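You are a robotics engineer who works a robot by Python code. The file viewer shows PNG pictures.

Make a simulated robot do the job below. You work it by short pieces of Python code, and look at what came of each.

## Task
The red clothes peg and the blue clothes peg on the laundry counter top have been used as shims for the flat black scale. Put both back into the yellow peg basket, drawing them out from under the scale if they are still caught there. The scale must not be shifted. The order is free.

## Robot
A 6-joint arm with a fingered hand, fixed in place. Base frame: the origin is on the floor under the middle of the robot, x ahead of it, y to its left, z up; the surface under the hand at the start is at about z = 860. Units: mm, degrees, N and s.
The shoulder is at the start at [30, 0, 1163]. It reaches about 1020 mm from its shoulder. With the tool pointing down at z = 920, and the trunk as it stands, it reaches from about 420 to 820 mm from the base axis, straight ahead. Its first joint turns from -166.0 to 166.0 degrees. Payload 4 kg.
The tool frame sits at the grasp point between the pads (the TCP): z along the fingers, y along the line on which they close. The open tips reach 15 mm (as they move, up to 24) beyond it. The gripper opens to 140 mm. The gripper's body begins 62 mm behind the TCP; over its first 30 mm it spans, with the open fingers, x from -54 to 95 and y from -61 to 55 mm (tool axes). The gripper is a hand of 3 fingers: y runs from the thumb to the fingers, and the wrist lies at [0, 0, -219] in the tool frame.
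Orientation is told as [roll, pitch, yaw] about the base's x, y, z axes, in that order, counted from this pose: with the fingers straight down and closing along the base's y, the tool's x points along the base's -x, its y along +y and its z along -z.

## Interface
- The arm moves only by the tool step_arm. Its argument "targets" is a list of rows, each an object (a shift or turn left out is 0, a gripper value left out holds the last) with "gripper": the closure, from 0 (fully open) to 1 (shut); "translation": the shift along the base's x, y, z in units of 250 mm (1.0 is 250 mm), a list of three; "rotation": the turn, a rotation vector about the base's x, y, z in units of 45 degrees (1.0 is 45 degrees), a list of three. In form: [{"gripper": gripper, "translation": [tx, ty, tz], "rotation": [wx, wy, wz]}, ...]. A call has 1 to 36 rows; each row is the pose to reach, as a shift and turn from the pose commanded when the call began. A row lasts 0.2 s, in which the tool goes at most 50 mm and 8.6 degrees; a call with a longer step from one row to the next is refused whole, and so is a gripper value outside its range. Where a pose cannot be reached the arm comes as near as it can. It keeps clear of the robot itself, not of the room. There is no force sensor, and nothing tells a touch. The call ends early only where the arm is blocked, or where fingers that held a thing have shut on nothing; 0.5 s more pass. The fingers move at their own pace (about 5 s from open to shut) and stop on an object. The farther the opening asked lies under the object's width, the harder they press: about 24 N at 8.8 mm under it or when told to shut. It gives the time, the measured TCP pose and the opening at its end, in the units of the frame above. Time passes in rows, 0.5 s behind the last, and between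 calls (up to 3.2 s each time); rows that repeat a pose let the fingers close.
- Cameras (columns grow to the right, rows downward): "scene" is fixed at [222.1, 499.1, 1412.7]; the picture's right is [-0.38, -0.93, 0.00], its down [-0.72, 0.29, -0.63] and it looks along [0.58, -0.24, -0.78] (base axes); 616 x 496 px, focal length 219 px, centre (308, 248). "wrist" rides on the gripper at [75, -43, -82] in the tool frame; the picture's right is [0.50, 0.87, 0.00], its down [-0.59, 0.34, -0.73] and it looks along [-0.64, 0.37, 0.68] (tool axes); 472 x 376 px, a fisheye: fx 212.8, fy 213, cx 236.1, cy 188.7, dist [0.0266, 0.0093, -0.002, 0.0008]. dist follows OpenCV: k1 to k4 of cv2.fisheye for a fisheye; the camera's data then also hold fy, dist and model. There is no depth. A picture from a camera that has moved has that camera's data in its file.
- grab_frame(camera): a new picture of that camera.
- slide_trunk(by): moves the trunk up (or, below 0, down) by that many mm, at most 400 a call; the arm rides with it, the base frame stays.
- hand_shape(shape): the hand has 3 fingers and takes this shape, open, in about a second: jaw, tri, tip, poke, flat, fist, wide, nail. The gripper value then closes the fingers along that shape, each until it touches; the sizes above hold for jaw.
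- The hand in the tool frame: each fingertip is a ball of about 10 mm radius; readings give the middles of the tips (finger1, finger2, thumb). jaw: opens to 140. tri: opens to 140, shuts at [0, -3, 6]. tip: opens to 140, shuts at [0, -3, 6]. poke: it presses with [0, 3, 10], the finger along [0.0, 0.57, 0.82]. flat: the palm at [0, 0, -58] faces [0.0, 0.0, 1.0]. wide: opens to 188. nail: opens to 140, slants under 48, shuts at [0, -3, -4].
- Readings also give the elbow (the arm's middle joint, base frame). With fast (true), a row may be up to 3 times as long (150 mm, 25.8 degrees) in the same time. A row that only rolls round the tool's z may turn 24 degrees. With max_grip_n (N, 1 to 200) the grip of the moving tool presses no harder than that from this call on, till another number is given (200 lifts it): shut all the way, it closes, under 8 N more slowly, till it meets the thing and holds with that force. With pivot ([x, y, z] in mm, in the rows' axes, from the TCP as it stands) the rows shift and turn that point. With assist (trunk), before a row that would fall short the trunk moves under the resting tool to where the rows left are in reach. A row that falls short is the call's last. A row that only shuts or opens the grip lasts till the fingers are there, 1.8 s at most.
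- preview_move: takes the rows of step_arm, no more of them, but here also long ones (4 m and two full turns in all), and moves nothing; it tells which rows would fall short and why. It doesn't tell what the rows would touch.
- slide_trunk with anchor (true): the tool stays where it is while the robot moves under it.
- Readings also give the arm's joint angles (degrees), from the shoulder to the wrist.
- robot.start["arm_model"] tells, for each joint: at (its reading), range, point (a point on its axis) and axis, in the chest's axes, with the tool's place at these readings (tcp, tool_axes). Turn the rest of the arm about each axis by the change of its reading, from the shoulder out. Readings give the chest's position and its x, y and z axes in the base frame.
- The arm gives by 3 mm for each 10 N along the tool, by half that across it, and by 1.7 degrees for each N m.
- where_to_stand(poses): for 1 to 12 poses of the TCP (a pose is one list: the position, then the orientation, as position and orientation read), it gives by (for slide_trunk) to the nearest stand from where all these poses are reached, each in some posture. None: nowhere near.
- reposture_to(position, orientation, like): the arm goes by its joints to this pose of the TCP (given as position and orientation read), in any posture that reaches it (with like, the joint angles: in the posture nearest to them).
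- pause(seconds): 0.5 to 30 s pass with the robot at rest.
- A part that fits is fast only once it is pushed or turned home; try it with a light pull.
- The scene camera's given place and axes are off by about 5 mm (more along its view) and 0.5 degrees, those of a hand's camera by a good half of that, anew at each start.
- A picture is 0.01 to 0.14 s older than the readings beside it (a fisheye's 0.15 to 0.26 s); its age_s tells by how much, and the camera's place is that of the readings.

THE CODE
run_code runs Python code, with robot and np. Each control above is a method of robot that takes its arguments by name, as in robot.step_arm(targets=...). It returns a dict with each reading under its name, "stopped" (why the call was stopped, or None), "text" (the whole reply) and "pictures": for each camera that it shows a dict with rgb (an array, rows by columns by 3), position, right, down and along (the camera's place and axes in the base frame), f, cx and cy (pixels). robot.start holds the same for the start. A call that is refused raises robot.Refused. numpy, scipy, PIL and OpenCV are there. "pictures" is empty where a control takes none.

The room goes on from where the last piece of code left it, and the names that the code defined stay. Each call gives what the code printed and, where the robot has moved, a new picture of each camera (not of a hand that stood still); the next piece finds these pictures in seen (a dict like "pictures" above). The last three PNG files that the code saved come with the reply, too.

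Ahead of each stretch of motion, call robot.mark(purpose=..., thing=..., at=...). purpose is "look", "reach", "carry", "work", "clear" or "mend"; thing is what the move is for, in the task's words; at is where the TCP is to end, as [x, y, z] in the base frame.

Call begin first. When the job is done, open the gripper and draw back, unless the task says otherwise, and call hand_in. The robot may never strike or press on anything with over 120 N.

Request:
begin()

```text
The code runs in /workdir/runs/start0.
time: 0.0
position: [566.0, 147.1, 1189.4]
orientation: [0.0, 0.0, -0.1]
gripper_width: 140.1
shape: jaw
fingertips: [[70.3, 40.4, 5.8], [-70.0, 40.0, 6.2], [0.5, -79.7, 6.6]]
joint angles: [-15.2, 21.3, 0.0, 106.0, 0.0, 90.0, -74.8]
elbow: [157.7, 36.7, 1502.3]
trunk travel left (down, up): [-162.0, 428.0]
chest position: [0.2, 0.6, 1163.3]
chest axes: [[1.0, 0.0, -0.0002], [0.0, 1.0, -0.0001], [0.0002, 0.0001, 1.0]]
at 0 s; pictures: scene, wrist
```

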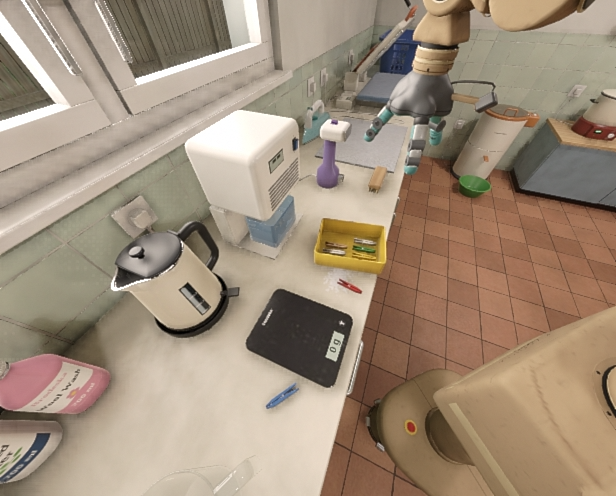

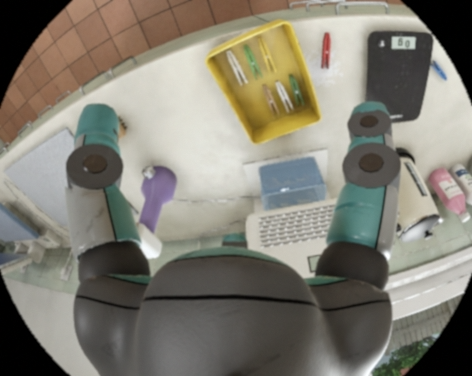

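```python
from PIL import Image
import cv2
s=robot.start
print({k:v for k,v in s.items() if k not in('pictures','text')})
P=s['pictures']
for k,p in P.items():
    print(k,{a:b for a,b in p.items() if a!='rgb'})
def crop(p,box,sc,name):
    im=Image.fromarray(p['rgb']).crop(box)
    im=im.resize((im.width*sc,im.height*sc),Image.BICUBIC); im.save(name)
crop(P['scene'],(230,200,410,430),5,'a.png')
crop(P['wrist'],(190,0,472,160),4,'b.png')
```

```text
{'stopped': None, 'time': 0.0, 'position': [566.0, 147.1, 1189.4], 'orientation': [0.0, 0.0, -0.1], 'gripper_width': 140.1, 'shape': 'jaw', 'fingertips': [[70.3, 40.4, 5.8], [-70.0, 40.0, 6.2], [0.5, -79.7, 6.6]], 'joint angles': [-15.2, 21.3, 0.0, 106.0, 0.0, 90.0, -74.8], 'elbow': [157.7, 36.7, 1502.3], 'trunk travel left (down, up)': [-162.0, 428.0], 'chest position': [0.2, 0.6, 1163.3], 'chest axes': [[1.0, 0.0, -0.0002], [0.0, 1.0, -0.0001], [0.0002, 0.0001, 1.0]], 'arm_model': {'at': [-15.22, 21.35, 0.0, 105.97, -0.01, 90.0, -74.78], 'range': [[-164.0, 164.0], [-52.0, 84.0], [0.0, 0.0], [28.0, 167.0], [-164.0, 164.0], [-115.0, 115.0], [-172.0, 172.0]], 'point': [[29.8, -0.1, -165.4], [29.7, -0.1, 0.3], [68.1, 10.3, 102.0], [157.5, 34.6, 339.3], [469.2, 119.5, 247.0], [565.7, 145.7, 247.0], [565.8, 145.7, 182.0]], 'axis': [[0.0002, 0.0001, -1.0], [0.0, 0.0, 0.0], [0.0, 0.0, 0.0], [0.0, 0.0, 0.0], [0.9649, 0.2626, 0.0002], [-0.2626, 0.9649, 0.0], [0.0003, 0.0, -1.0]], 'slides': [False, False, False, False, False, False, False], 'tcp': [565.8, 145.7, 27.9], 'tool_axes': [[-1.0, 0.0, -0.0003], [0.0, 1.0, 0.0], [0.0003, 0.0, -1.0]]}}
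scene {'position': array([ 222.1,  499.1, 1412.7]), 'right': array([-0.3757, -0.9267,  0.    ]), 'down': array([-0.7211,  0.2923, -0.6282]), 'along': array([ 0.5821, -0.236 , -0.7781]), 'f': 218.8, 'cx': 308.0, 'cy': 248.0, 'age_s': 0.024}
wrist {'position': array([ 491. ,  101.7, 1272. ]), 'right': array([-0.5004,  0.8658, -0.0013]), 'down': array([0.5868, 0.3402, 0.7348]), 'along': array([ 0.6366,  0.3669, -0.6782]), 'f': 212.8, 'cx': 236.1, 'cy': 188.7, 'fy': 213.0, 'dist': array([ 0.0266,  0.0093, -0.002 ,  0.0008]), 'model': 'fisheye', 'age_s': 0.24}
at 0 s; pictures: a.png, b.png
```

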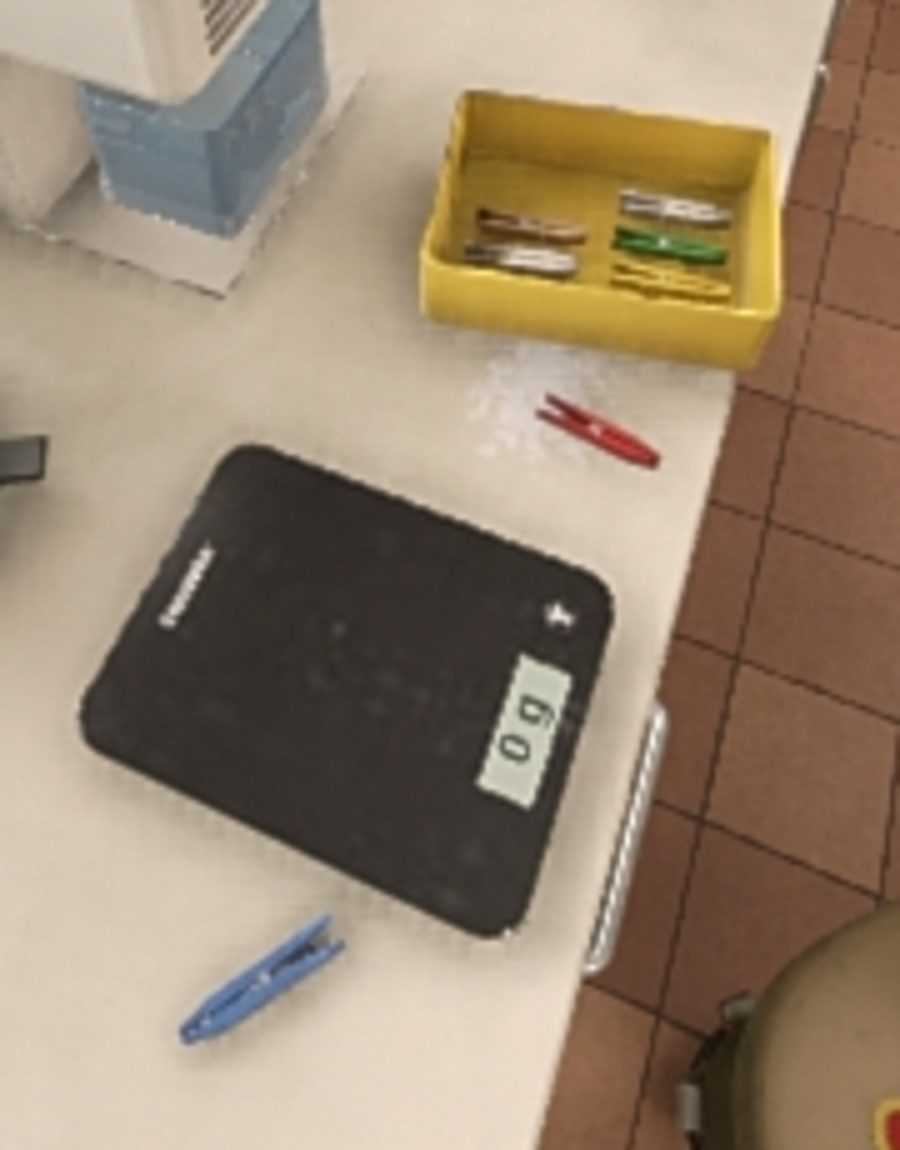

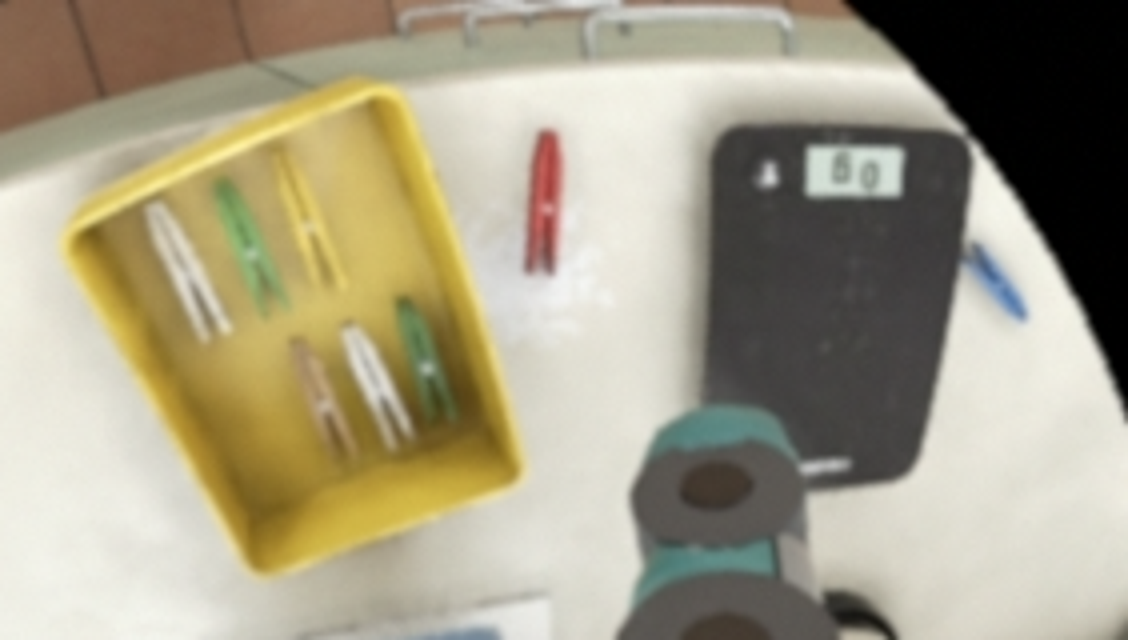

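```python
def ray(p,u,v):
    if p.get('model')=='fisheye':
        K=np.array([[p['f'],0,p['cx']],[0,p['fy'],p['cy']],[0,0,1.]])
        x,y=cv2.fisheye.undistortPoints(np.array([[[u,v]]],float),K,np.array(p['dist'],float))[0,0]
    else:
        x,y=(u-p['cx'])/p['f'],(v-p['cy'])/p['f']
    d=x*np.array(p['right'])+y*np.array(p['down'])+np.array(p['along'])
    return np.array(p['position'],float),d/np.linalg.norm(d)
def onz(p,u,v,z):
    o,d=ray(p,u,v); return o+d*(z-o[2])/d[2]
def tri(*rs):
    A=sum(np.eye(3)-np.outer(d,d) for o,d in rs); b=sum((np.eye(3)-np.outer(d,d))@o for o,d in rs)
    X=np.linalg.solve(A,b); return X,[float(np.linalg.norm(np.cross(X-o,d))) for o,d in rs]
def proj(p,X):
    X=np.atleast_2d(X)-np.array(p['position']); c=np.c_[X@p['right'],X@p['down'],X@p['along']]
    if p.get('model')=='fisheye':
        r=np.hypot(c[:,0],c[:,1]); th=np.arctan2(r,c[:,2]); k=p['dist']
        td=th*(1+k[0]*th**2+k[1]*th**4+k[2]*th**6+k[3]*th**8)
        return np.c_[p['cx']+p['f']*td*c[:,0]/r,p['cy']+p['fy']*td*c[:,1]/r]
    return np.c_[p['cx']+p['f']*c[:,0]/c[:,2],p['cy']+p['f']*c[:,1]/c[:,2]]
np.set_printoptions(precision=1,suppress=True)
S=lambda x,y:(230+x/5-.5,200+y/5-.5)
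W=lambda x,y:(190+x/4-.5,y/4-.5)
pairs={'red nose':((657,462),(548,130)),'red tail':((543,406),(540,273)),'red spring':((597,432),(547,210)),
'blue nose':((185,1037),(1024,319)),'blue tail':((337,930),(972,250)),
'bk1':((465,92),(258,574)),'bk2':((775,132),(65,237)),'bk3':((778,316),(387,80)),'bk4':((423,258),(524,478)),
'sc T':((558,612),(767,176)),'sc disp':((524,730),(854,172)),'green':((664,242),(252,254))}
for k,(a,b) in pairs.items():
    X,e=tri(ray(P['scene'],*S(*a)),ray(P['wrist'],*W(*b)))
    print(k,X,np.array(e),onz(P['scene'],*S(*a),866),onz(P['wrist'],*W(*b),866))
for a in [(240,440),(620,580),(505,945),(75,725)]: print('scale',onz(P['scene'],*S(*a),880))
for a in [(735,375),(540,1145)]: print('edge',onz(P['scene'],*S(*a),860))
for a in [(425,318),(750,372)]: print('basket foot',onz(P['scene'],*S(*a),860))
Image.fromarray(P['scene']['rgb']).resize((1540,1240),Image.BICUBIC).save('a.png')
```

```text
red nose [433.  255.4 863.4] [0.4 0.4] [431.7 256.4 866. ] [433.7 254.7 866. ]
red tail [489.4 297.9 863. ] [0.9 0.9] [487.1 298.6 866. ] [490.1 297.  866. ]
red spring [462.4 278.4 865.2] [1.6 1.6] [460.6 278.1 866. ] [463.8 279.  866. ]
blue nose [281.  567.7 861. ] [1.1 1.1] [279.5 566.4 866. ] [284.4 562.7 866. ]
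blue tail [291.9 496.6 860.3] [0.1 0.1] [291.1 496.6 866. ] [294.7 491.2 866. ]
bk1 [689.5 257.5 917.9] [1.7 1.7] [740.9 232.2 866. ] [716.5 279.3 866. ]
bk2 [580.1  98.1 926.1] [1.4 1.4] [622.6  48.1 866. ] [597.1  98.3 866. ]
bk3 [464.3 171.9 918.1] [0.3 0.3] [489.5 137.3 866. ] [460.7 182.5 866. ]
bk4 [572.6 336.5 917.9] [2.2 2.2] [612.1 320.1 866. ] [582.3 369.1 866. ]
sc T [374.5 349.5 878.1] [0.4 0.4] [377.6 345.9 866. ] [371.3 357.4 866. ]
sc disp [332.9 388.9 873.2] [1. 1.] [333.5 386.9 866. ] [331.  394.7 866. ]
green [561.1 175.8 873.4] [0.2 0.2] [565.9 171.5 866. ] [562.2 177.1 866. ]
scale [523.4 466.8 880. ]
scale [376.4 313.5 880. ]
scale [258.4 434.4 880. ]
scale [410.5 580.8 880. ]
edge [466.1 181.6 860. ]
edge [195.1 448.  860. ]
basket foot [572.8 335.4 860. ]
basket foot [464.6 172.2 860. ]
at 0 s; pictures: a.png
```

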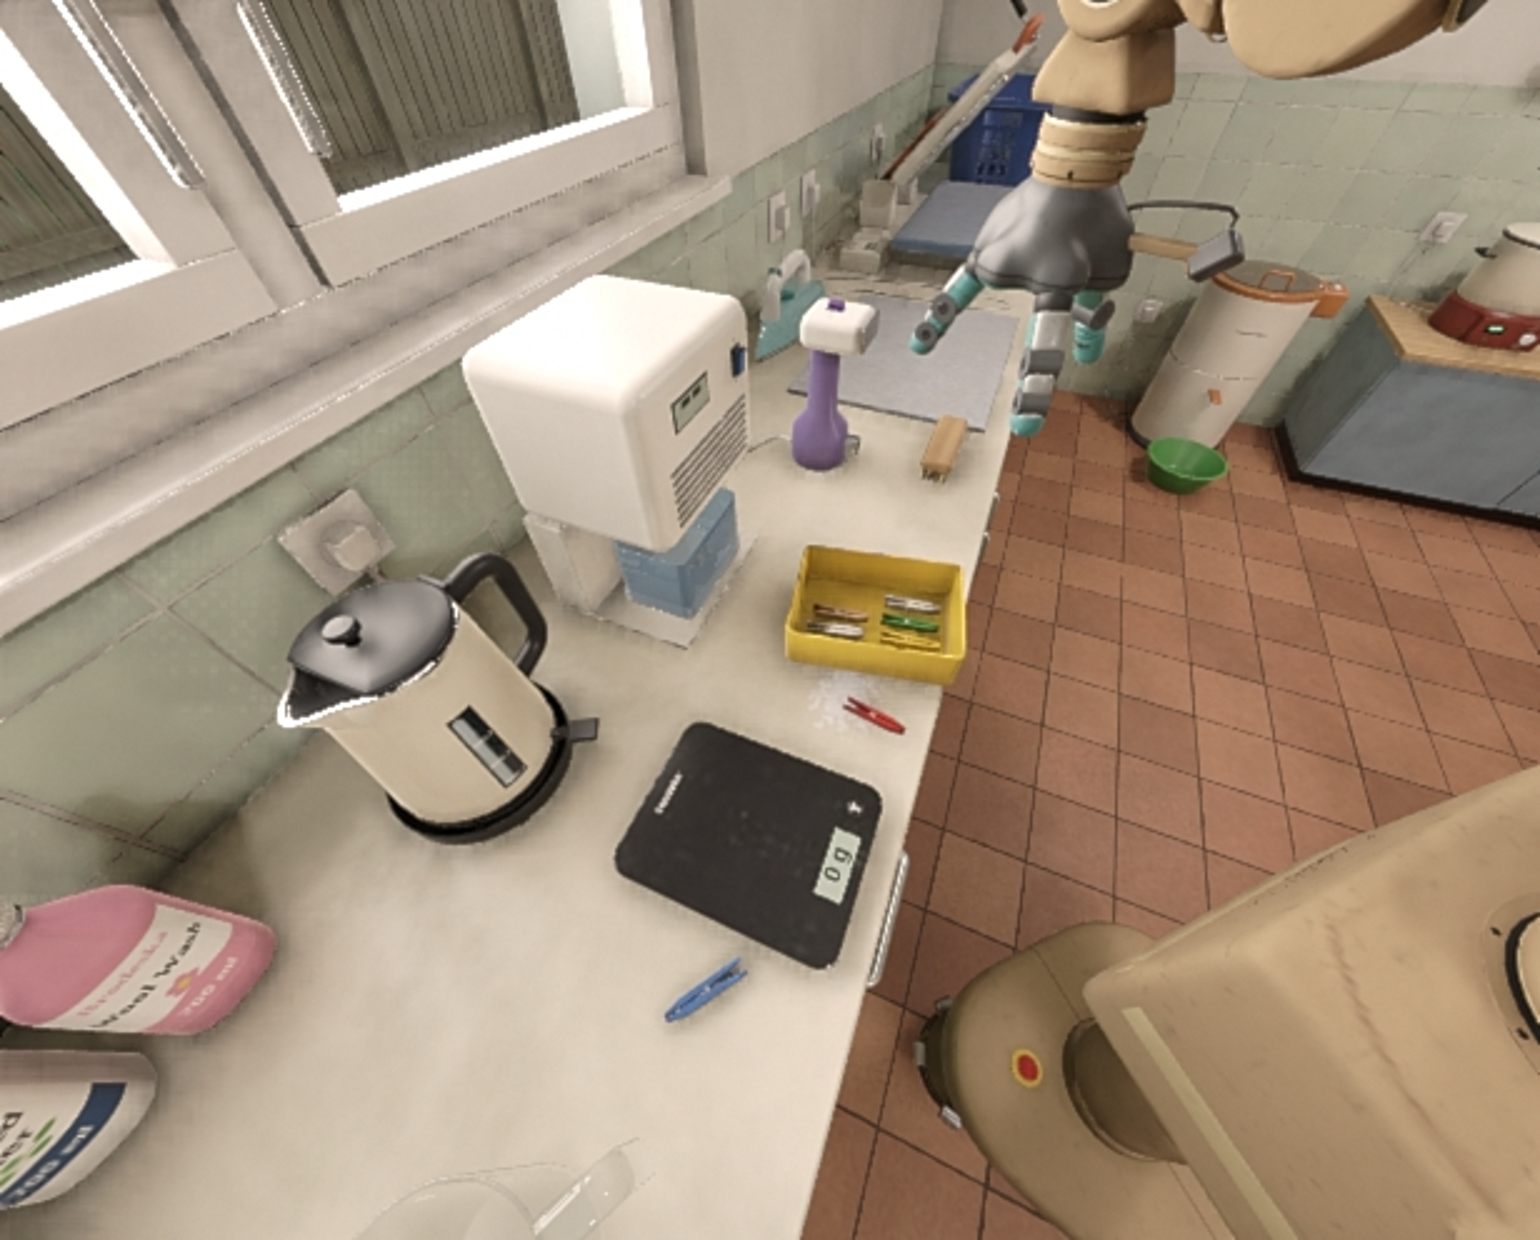

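```python
from scipy.spatial.transform import Rotation as Rot
from scipy.interpolate import PchipInterpolator
cmd={'p':np.array([566.0,147.1,1189.4]),'yaw':-0.1,'g':0.0}
def rows_from(ps,yaws,gs):
    return [{'gripper':float(g),'translation':[float(a) for a in (np.array(p)-cmd['p'])/250],'rotation':[0,0,float((y-cmd['yaw'])/45)]} for p,y,g in zip(ps,yaws,gs)]
def show(r):
    print({k:r[k] for k in r if k in('stopped','time','position','orientation','gripper_width','fingertips','joint angles','elbow','chest position','shape')})
def run(ps,yaws,gs,**kw):
    r=robot.step_arm(targets=rows_from(ps,yaws,gs),**kw); show(r)
    cmd.update(p=np.array(ps[-1],float),yaw=float(yaws[-1]),g=float(gs[-1])); return r
def line(p,yaw,g,n):
    t=np.arange(1,n+1)/n; t=t*t*(3-2*t)
    return [cmd['p']+(np.array(p)-cmd['p'])*a for a in t],[cmd['yaw']+(yaw-cmd['yaw'])*a for a in t],[g]*n
print(robot.where_to_stand(poses=[[462,277,868,0,0,37],[286,532,868,0,0,99],[577,216,880,0,0,56],[577,216,980,0,0,56],[286,532,980,0,0,99]])['text'])
L=line([460,280,950],37,0.79,18)
print(robot.preview_move(targets=rows_from(*L))['text'])
```

```text
by: 0.0
every row is in reach
fingertips at the last pose, as now bent (base frame): [[380.0, 268.0, 945.0], [492.0, 353.0, 945.0], [508.0, 215.0, 945.0]]
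at 0 s; pictures: scene, wrist
```

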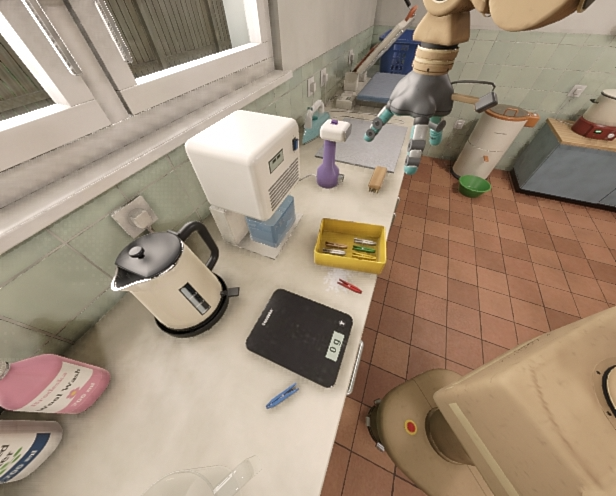

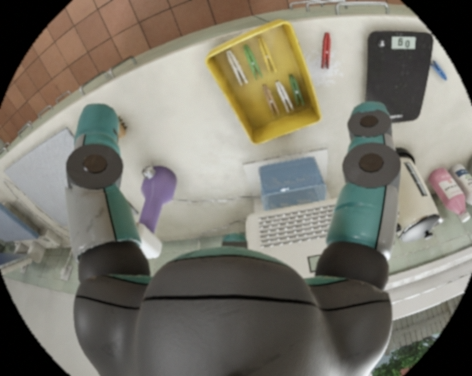

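```python
print(onz(P['scene'],275,258,860),onz(P['scene'],303,215,860))
robot.mark(purpose='reach',thing='red clothes peg',at=[460,280,945])
r=robot.hand_shape(shape='nail'); show(r)
r=run(*line([460,280,945],37,0.79,18))
```

```text
[637.1 442.3 860. ] [787.8 289.7 860. ]
{'stopped': None, 'time': 0.9, 'position': [566.1, 147.1, 1189.4], 'orientation': [0.0, 0.0, -0.1], 'gripper_width': 140.1, 'shape': 'nail', 'fingertips': [[70.3, 40.4, 5.8], [-70.0, 40.0, 6.2], [0.5, -79.7, 6.6]], 'joint angles': [-15.2, 21.3, 0.0, 106.0, 0.0, 90.0, -74.8], 'elbow': [157.7, 36.7, 1502.3], 'chest position': [0.2, 0.6, 1163.3]}
{'stopped': None, 'time': 4.8, 'position': [460.2, 277.8, 945.9], 'orientation': [0.2, 0.3, 37.1], 'gripper_width': 29.7, 'shape': 'nail', 'fingertips': [[22.1, 13.2, -4.7], [-22.7, 13.3, -4.9], [0.2, -24.5, -4.9]], 'joint angles': [-32.9, 39.0, 0.0, 146.8, 0.1, 90.3, -94.3], 'elbow': [223.0, 125.2, 1442.3], 'chest position': [0.3, 0.8, 1163.3]}
at 5 s; pictures: scene, wrist
```

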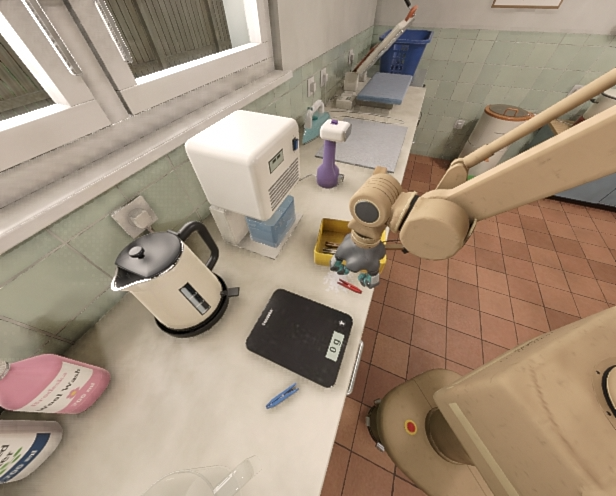

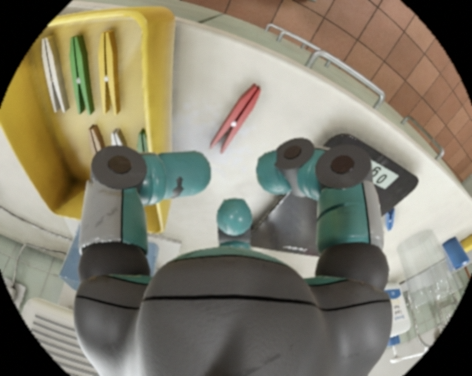

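```python
P1={k:dict(v) for k,v in seen.items()}
print({a:b for a,b in P1['wrist'].items() if a!='rgb'})
crop(P1['wrist'],(70,60,390,260),4,'a.png')
crop(P1['scene'],(300,200,420,310),8,'b.png')
crop(P1['wrist'],(195,70,275,165),10,'c.png')
def toolR(o): return Rot.from_euler('xyz',o,degrees=True).as_matrix()@np.diag([-1,1,-1.])
tips=np.array(r['position'])+np.array(r['fingertips'])@toolR(r['orientation']).T
print(tips,proj(P1['wrist'],tips),proj(P1['scene'],tips))
```

```text
{'position': array([ 428.4,  198.7, 1028.3]), 'right': array([-0.9,  0.4,  0. ]), 'down': array([0.3, 0.6, 0.7]), 'along': array([ 0.3,  0.7, -0.7]), 'f': 212.8, 'cx': 236.1, 'cy': 188.7, 'fy': 213.0, 'dist': array([ 0.,  0., -0.,  0.]), 'model': 'fisheye', 'age_s': 0.229}
[[434.6 275.  950.8]
 [470.3 302.1 950.7]
 [474.8 258.1 950.7]] [[282.7 174.3]
 [238.2 218.9]
 [196.5 174.6]] [[360.2 277.2]
 [343.5 269.3]
 [357.8 262.6]]
at 5 s; pictures: a.png, b.png, c.png
```

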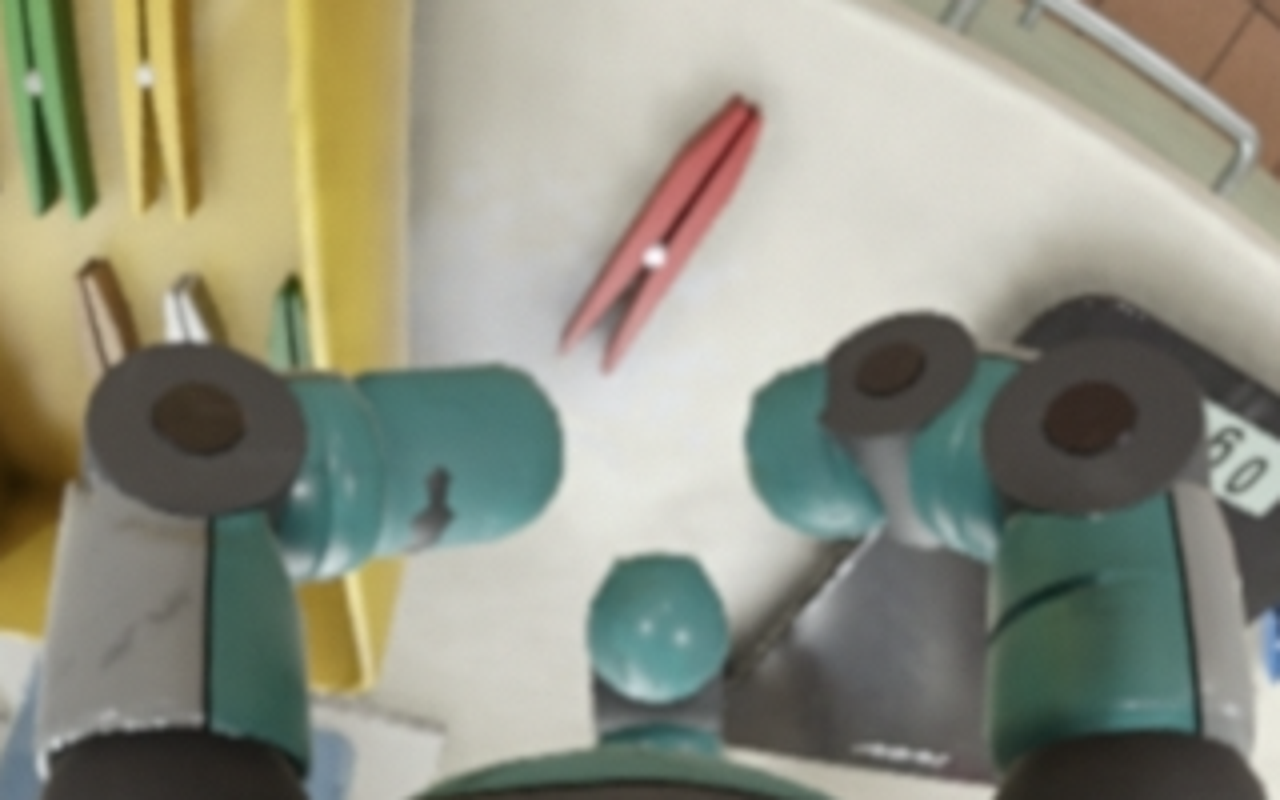

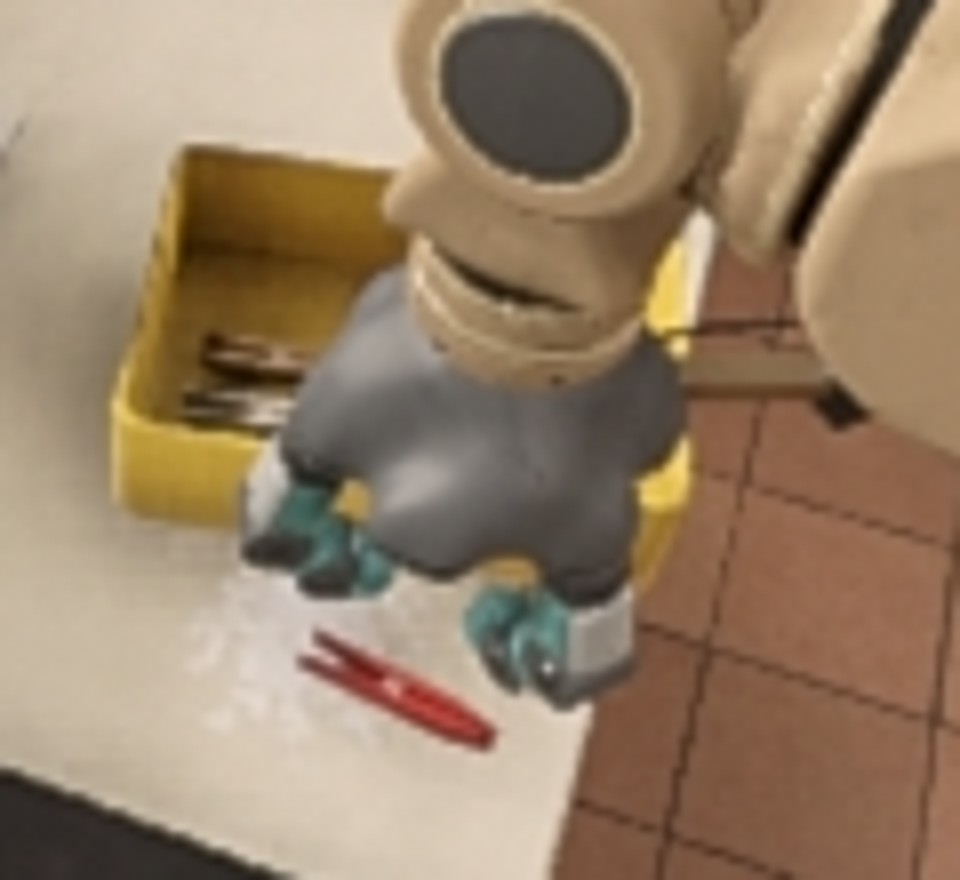

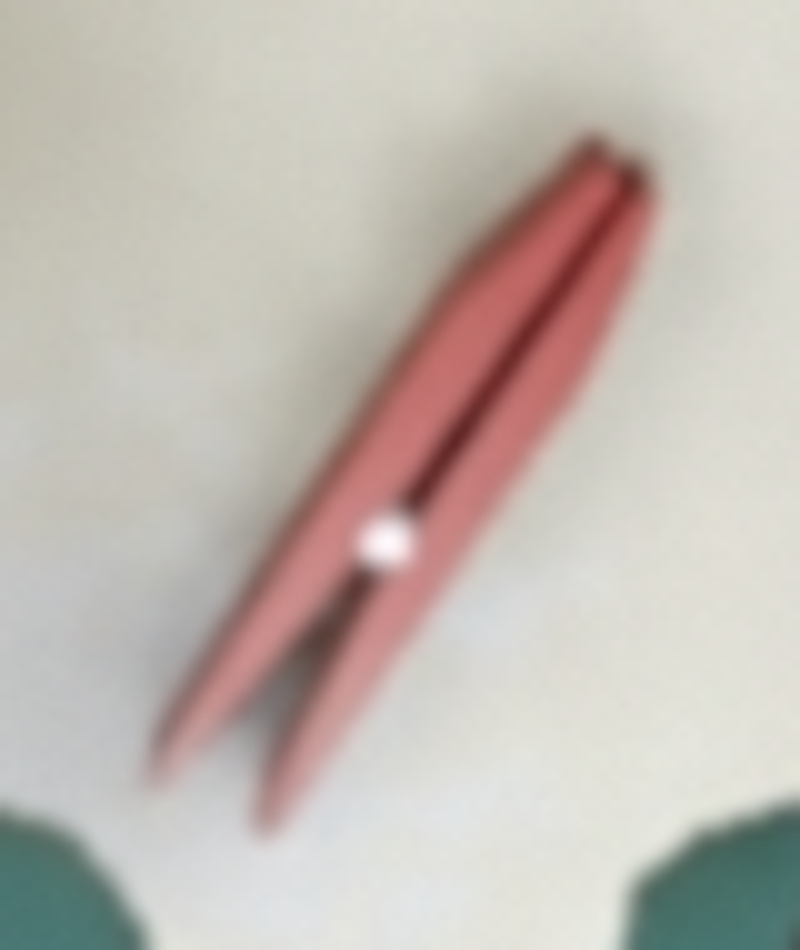

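```python
r1=r
A=lambda x,y:(70+x/4-.5,60+y/4-.5)
C=lambda x,y:(195+x/10-.5,70+y/10-.5)
R=toolR(r1['orientation']);T=np.array(r1['position'])
def toolplane(p,uv,x):
    o,d=ray(p,*uv); o=R.T@(o-T); d=R.T@d; return o+d*(x-o[0])/d[0]
for nm,a,x in [('cap',(198,418),11),('outer',(87,425),10),('inner',(305,425),10),('low',(190,343),10),('link out',(40,750),10),('link out2',(65,490),10),('tip in',(563,445),0),('tip low',(500,365),5),('mid low',(330,372),8)]:
    print(nm,toolplane(P1['wrist'],A(*a),x))
for nm,c in [('red nose',(620,165)),('red tail',(208,812)),('red spring',(387,542))]:
    a,b=pairs[nm]
    print(nm,tri(ray(P['scene'],*S(*a)),ray(P['wrist'],*W(*b)),ray(P1['wrist'],*C(*c))),tri(ray(P['wrist'],*W(*b)),ray(P1['wrist'],*C(*c)))[0],onz(P1['wrist'],*C(*c),866))
for c in [(455,275),(580,395),(318,480),(455,575),(150,785),(265,838)]: print(c,onz(P1['wrist'],*C(*c),866))
for a in [(412,20),(408,350)]: print('wall foot',onz(P1['wrist'],*A(*a),858))
for a in [(305,20),(325,350),(372,680)]: print('wall top',onz(P1['wrist'],*A(*a),918))
print('scale corner',onz(P1['wrist'],*A(1090,295),876),onz(P1['wrist'],*A(735,660),876))
```

```text
cap [ 11.  -58.5 -26.3]
outer [ 10.  -68.  -31.2]
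inner [ 10.  -48.7 -21.2]
low [ 10.  -63.6 -16.2]
link out [ 10.  -58.8 -61. ]
link out2 [ 10.  -66.5 -38.7]
tip in [  0.  -17.4   2. ]
tip low [  5.  -29.4   6.3]
mid low [  8.  -48.8 -10.3]
red nose (array([433.8, 256.4, 865.1]), [1.7450132637162226, 1.3465233341900724, 2.7484955156487407]) [435.1 252.8 875.8] [435.6 258.2 866. ]
red tail (array([489.7, 298.7, 867.4]), [2.9204309377418083, 2.247544685710874, 3.7072805352752223]) [489.5 294.1 876.4] [493.2 303.1 866. ]
red spring (array([463.1, 279.3, 868.1]), [3.1803331840742812, 1.387970451828551, 3.145861021365547]) [464.  276.4 875.5] [466. 283. 866.]
(455, 275) [451.1 262.2 866. ]
(580, 395) [445.7 276.1 866. ]
(318, 480) [468.9 275.1 866. ]
(455, 575) [461.9 288.4 866. ]
(150, 785) [496.8 298.  866. ]
(265, 838) [489.6 308.1 866. ]
wall foot [489.2 216.1 858. ]
wall foot [534.6 285.6 858. ]
wall top [480.4 202.7 918. ]
wall top [510.2 248.6 918. ]
wall top [566.6 334.6 918. ]
scale corner [376.6 320.2 876. ] [497.7 421.4 876. ]
at 5 s; pictures: none, as the robot has not moved
```

```python
crop(P['wrist'],(200,10,345,150),8,'a.png')
crop(P['scene'],(305,210,395,300),12,'b.png')
crop(P1['wrist'],(0,0,200,240),5,'c.png')
```

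```text
at 5 s; pictures: a.png, b.png, c.png
```

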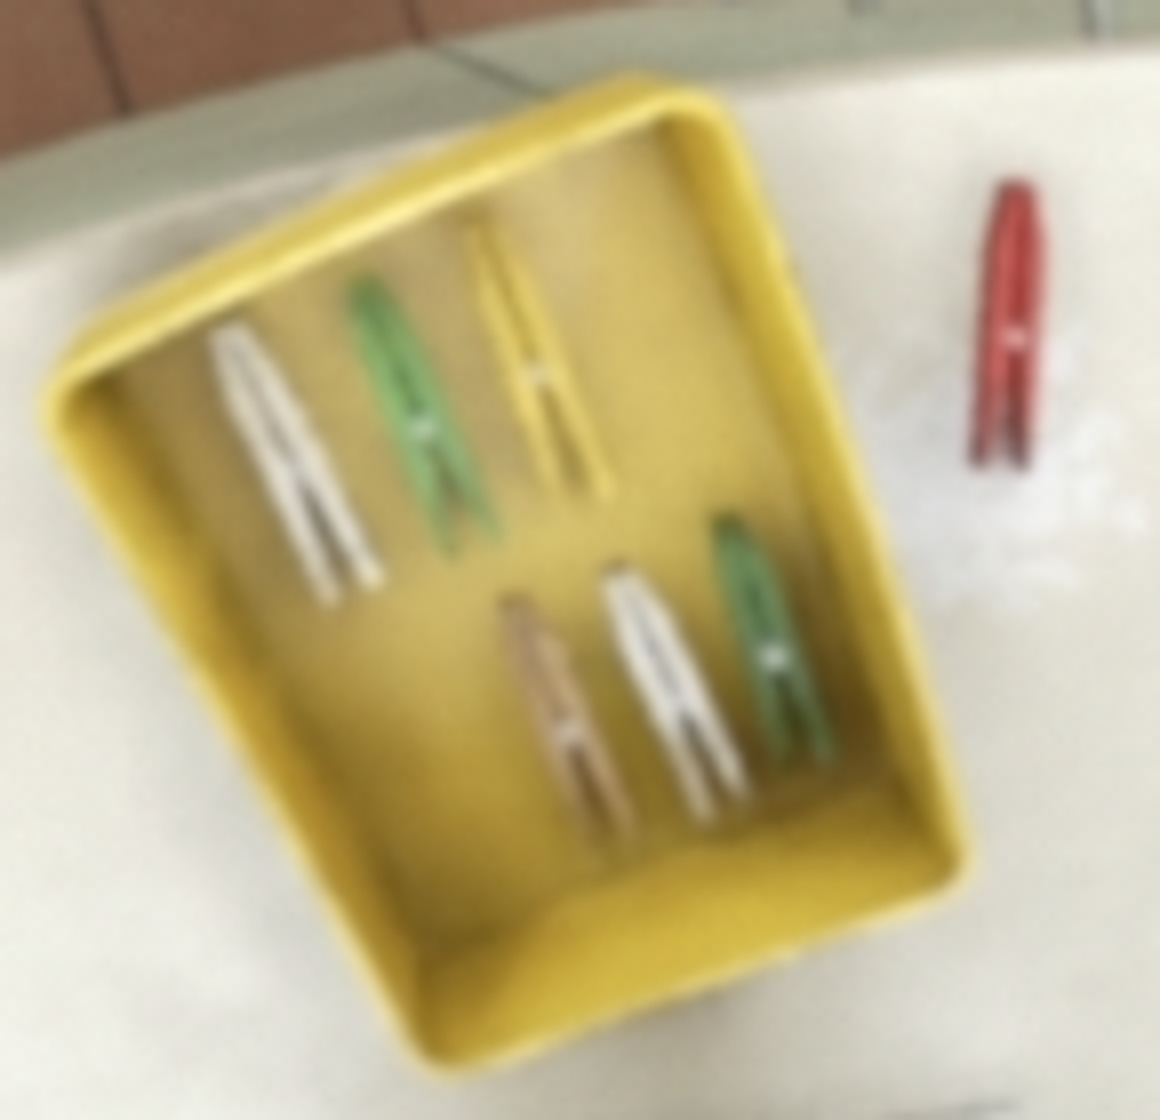

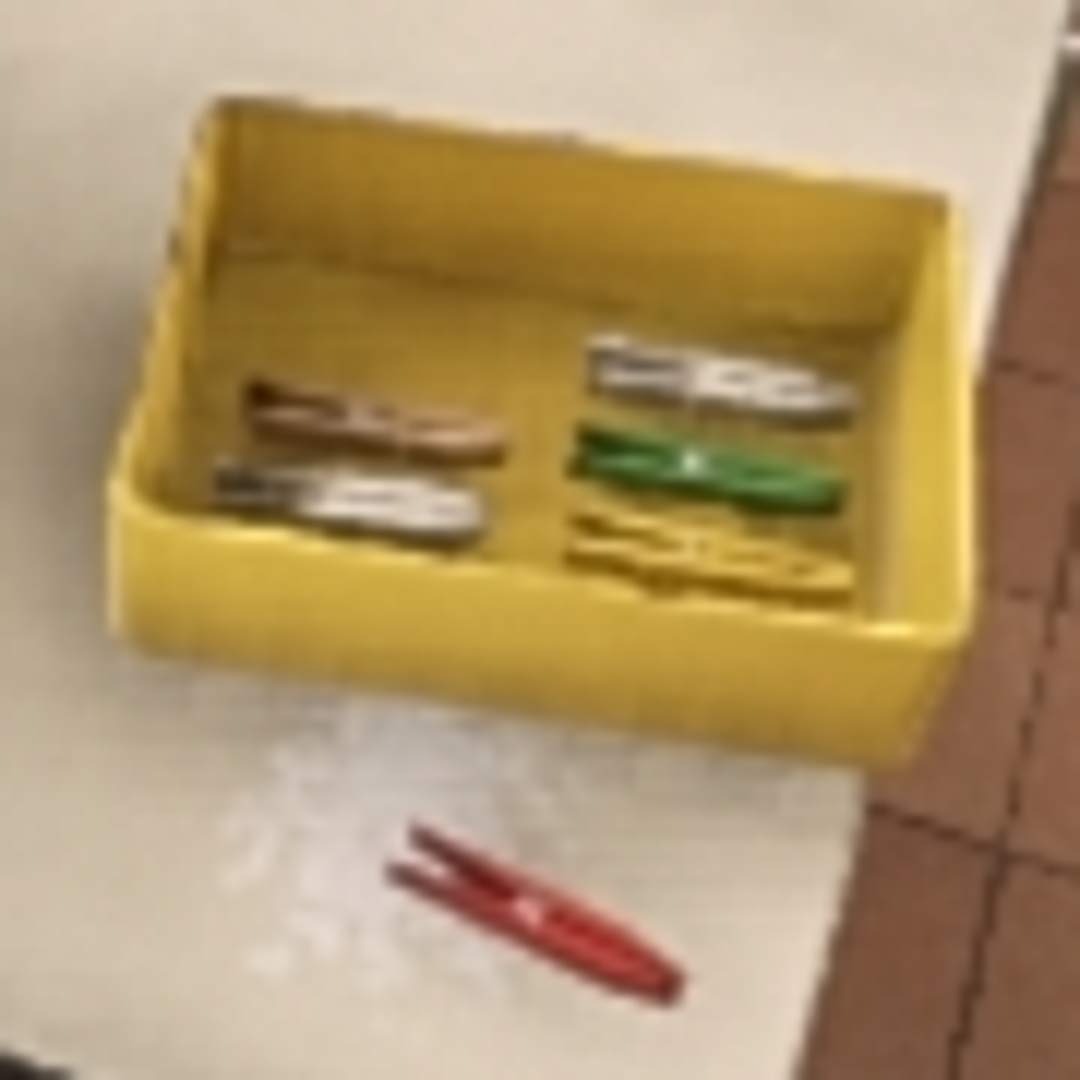

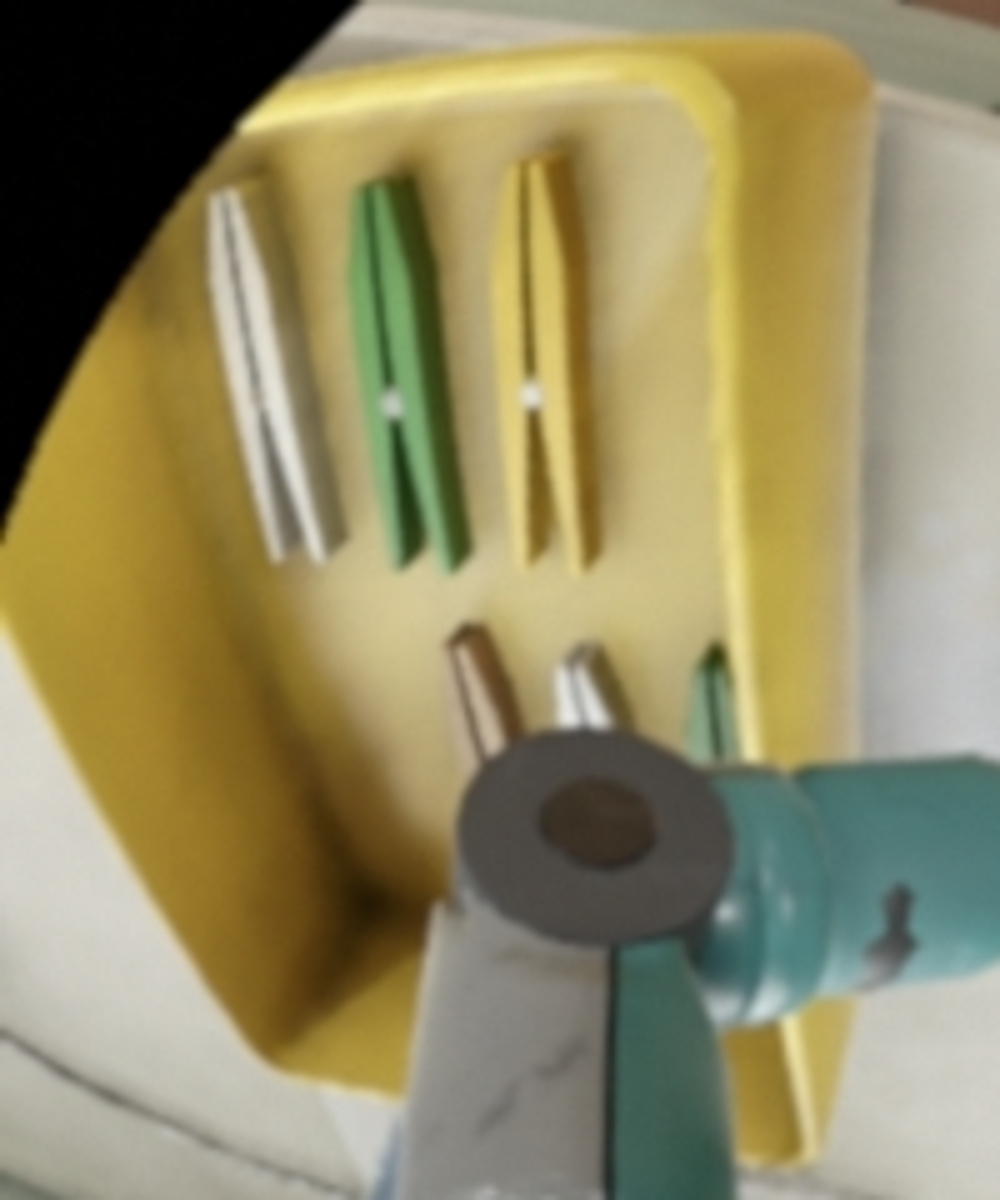

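```python
from scipy.optimize import least_squares
W8=lambda x,y:(200+x/8-.5,10+y/8-.5)
S12=lambda x,y:(305+x/12-.5,210+y/12-.5)
C5=lambda x,y:(x/5-.5,y/5-.5)
views={'s':(P['scene'],None,None),'w0':(P['wrist'],np.array(s['position']),toolR(s['orientation'])),'w1':(P1['wrist'],T,R)}
obs={
'red':{'s':S12(530,908),'w0':W8(1015,340),'w1':C(387,542)},
'rnose':{'s':S12(678,985),'w0':W8(1016,185),'w1':C(620,168)},
'rtail':{'s':S12(402,845),'w0':W8(1001,467),'w1':C(208,812)},
'green':{'s':S12(694,462),'w0':W8(424,429),'w1':C5(392,403)},
'yel':{'s':S12(697,545),'w0':W8(539,376),'w1':C5(531,395)},
'tan':{'s':S12(362,408),'w0':W8(570,733)},
'tann':{'s':S12(503,437),'w0':W8(514,598),'w1':C5(460,640)},
'bk4':{'s':S12(122,495),'w0':W8(962,875),'w1':C5(810,1160)},
'bk1':{'s':S12(218,103),'w0':W8(435,1070),'w1':C5(268,1066)},
'bk3':{'s':S12(958,630),'w0':W8(705,100),'w1':C5(705,85)},
'bk2':{'s':S12(955,200),'w0':W8(52,405)},
'bnose':{'s':S(185,1037),'w0':W(1024,319)},
'btail':{'s':S(337,930),'w0':W(972,250)},
'scT':{'s':S(558,612),'w0':W(767,176)},
'disp':{'s':S(524,730),'w0':W(854,172)},
}
def corr(p,Rt,x):
    q=dict(p)
    if Rt is None: dp=x[0:3]; dR=Rot.from_rotvec(np.radians(x[3:6])).as_matrix()
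    else: dp=Rt@x[6:9]; dR=Rot.from_rotvec(np.radians(Rt@x[9:12])).as_matrix()
    q['position']=np.array(p['position'])+dp
    for k in('right','down','along'): q[k]=dR@np.array(p[k])
    return q
def fit():
    names=list(obs); wv=[v for v in views if v!='s']
    X0=np.concatenate([tri(*[ray(views[v][0],*uv) for v,uv in obs[n].items()])[0] for n in names])
    n0=12+6*len(wv)
    def cams(x):
        c={v:corr(views[v][0],views[v][2],x) for v in views}
        for i,v in enumerate(wv):
            e=np.zeros(12); e[:6]=x[12+6*i:18+6*i]; c[v]=corr(c[v],None,e)
        return c
    def res(x):
        c=cams(x); X=x[n0:].reshape(-1,3); o=[]
        for n,Xi in zip(names,X):
            for v,uv in obs[n].items(): o+=list((proj(c[v],Xi)[0]-uv)/(0.4 if n in('red','green','yel','tan','blue','scT') else 1.0))
        o+=list(x[:3]/4)+list(x[3:6]/.4)+list(x[6:9]/2.2)+list(x[9:12]/.25)
        for i in range(len(wv)): o+=list(x[12+6*i:15+6*i]/.8)+list(x[15+6*i:18+6*i]/.15)
        u=proj(corr(P1['wrist'],R,x),tips)
        o+=[((u[0,0]+u[2,0])/2-233.4)/1.0,(u[1,0]-234)/1.0,(u[1,1]-215.7)/3]
        return np.array(o)
    sol=least_squares(res,np.r_[np.zeros(n0),X0],loss='soft_l1')
    print('cost',sol.cost,np.round(sol.x[:n0],2).tolist())
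    pts=dict(zip(names,sol.x[n0:].reshape(-1,3)))
    for n in names: print(n,pts[n])
    return sol.x[:12],cams(sol.x),pts
cal,cs,pts=fit()
for nm,a,x in [('cap',(198,418),11),('outer',(87,425),10),('inner',(305,425),10),('low',(190,343),10),('link out',(40,750),10),('link out2',(65,490),10),('tip in',(563,445),0),('tip low',(500,365),5),('mid low',(330,372),8)]:
    print(nm,toolplane(corr(P1['wrist'],R,cal),A(*a),x))
for a in [(412,20),(408,350)]: print('wall foot',onz(cs['w1'],*A(*a),860))
for a in [(305,20),(325,350),(372,680)]: print('wall top',onz(cs['w1'],*A(*a),920))
```

```text
cost 5.875904342963884 [2.07, 1.44, -3.19, 0.23, 0.08, 0.06, 1.69, 2.21, -1.64, -0.23, -0.05, 0.01, 0.08, 0.15, 0.19, 0.06, -0.04, 0.01, -0.16, -0.21, -0.09, -0.02, 0.02, -0.01]
red [462.7 283.9 868. ]
rnose [432.7 260.9 864.5]
rtail [489.5 303.3 868.6]
green [561. 181. 871.]
yel [535.9 196.  872.2]
tan [608.4 254.4 872.5]
tann [586.5 223.6 869.1]
bk4 [571.  341.3 917.2]
bk1 [689.3 263.4 916.8]
bk3 [465.8 180.8 919.8]
bk2 [583.5 104.  920.4]
bnose [280.9 570.1 866.7]
btail [291.9 500.2 865.1]
scT [373.8 354.6 880.3]
disp [332.5 393.7 876.3]
cap [ 11.  -56.5 -26.5]
outer [ 10.  -66.2 -31.5]
inner [ 10.  -46.4 -21.3]
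low [ 10.  -61.6 -16.1]
link out [ 10.  -56.9 -62.1]
link out2 [ 10.  -64.7 -39.2]
tip in [  0.  -14.3   2. ]
tip low [  5.  -26.5   6.7]
mid low [  8.  -46.4 -10.2]
wall foot [485.8 217.1 860. ]
wall foot [531.2 286.5 860. ]
wall top [477.1 203.5 920. ]
wall top [506.8 249.3 920. ]
wall top [563.3 335.1 920. ]
at 5 s; pictures: none, as the robot has not moved
```

```python
cmd['p']=np.array([460.0,278.2,946.2]); cmd['yaw']=37.05
robot.mark(purpose='reach',thing='red clothes peg',at=[441.5,303,905])
r=run(*line([441.5,303,905],37,0.43,8))
r2=r
```

```text
{'stopped': None, 'time': 6.9, 'position': [443.0, 303.6, 904.4], 'orientation': [0.2, 0.3, 37.1], 'gripper_width': 79.0, 'shape': 'nail', 'fingertips': [[44.0, 25.7, 5.5], [-43.4, 24.7, 4.4], [-0.3, -49.4, 5.7]], 'joint angles': [-36.4, 44.9, 0.0, 152.3, 0.1, 90.3, -90.7], 'elbow': [239.0, 150.1, 1418.3], 'chest position': [0.2, 0.8, 1163.3]}
at 7 s; pictures: scene, wrist
```

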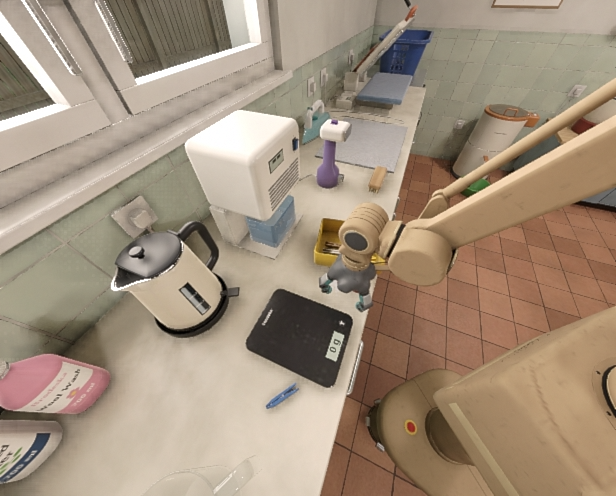

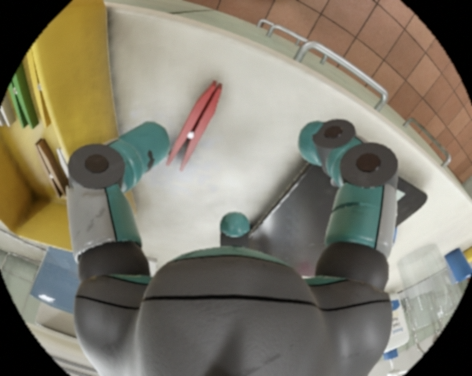

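```python
P2={k:dict(v) for k,v in seen.items()}
crop(P2['wrist'],(0,0,260,250),5,'c.png')
crop(P2['wrist'],(150,70,240,180),10,'b.png')
```

```text
at 7 s; pictures: c.png, b.png
```

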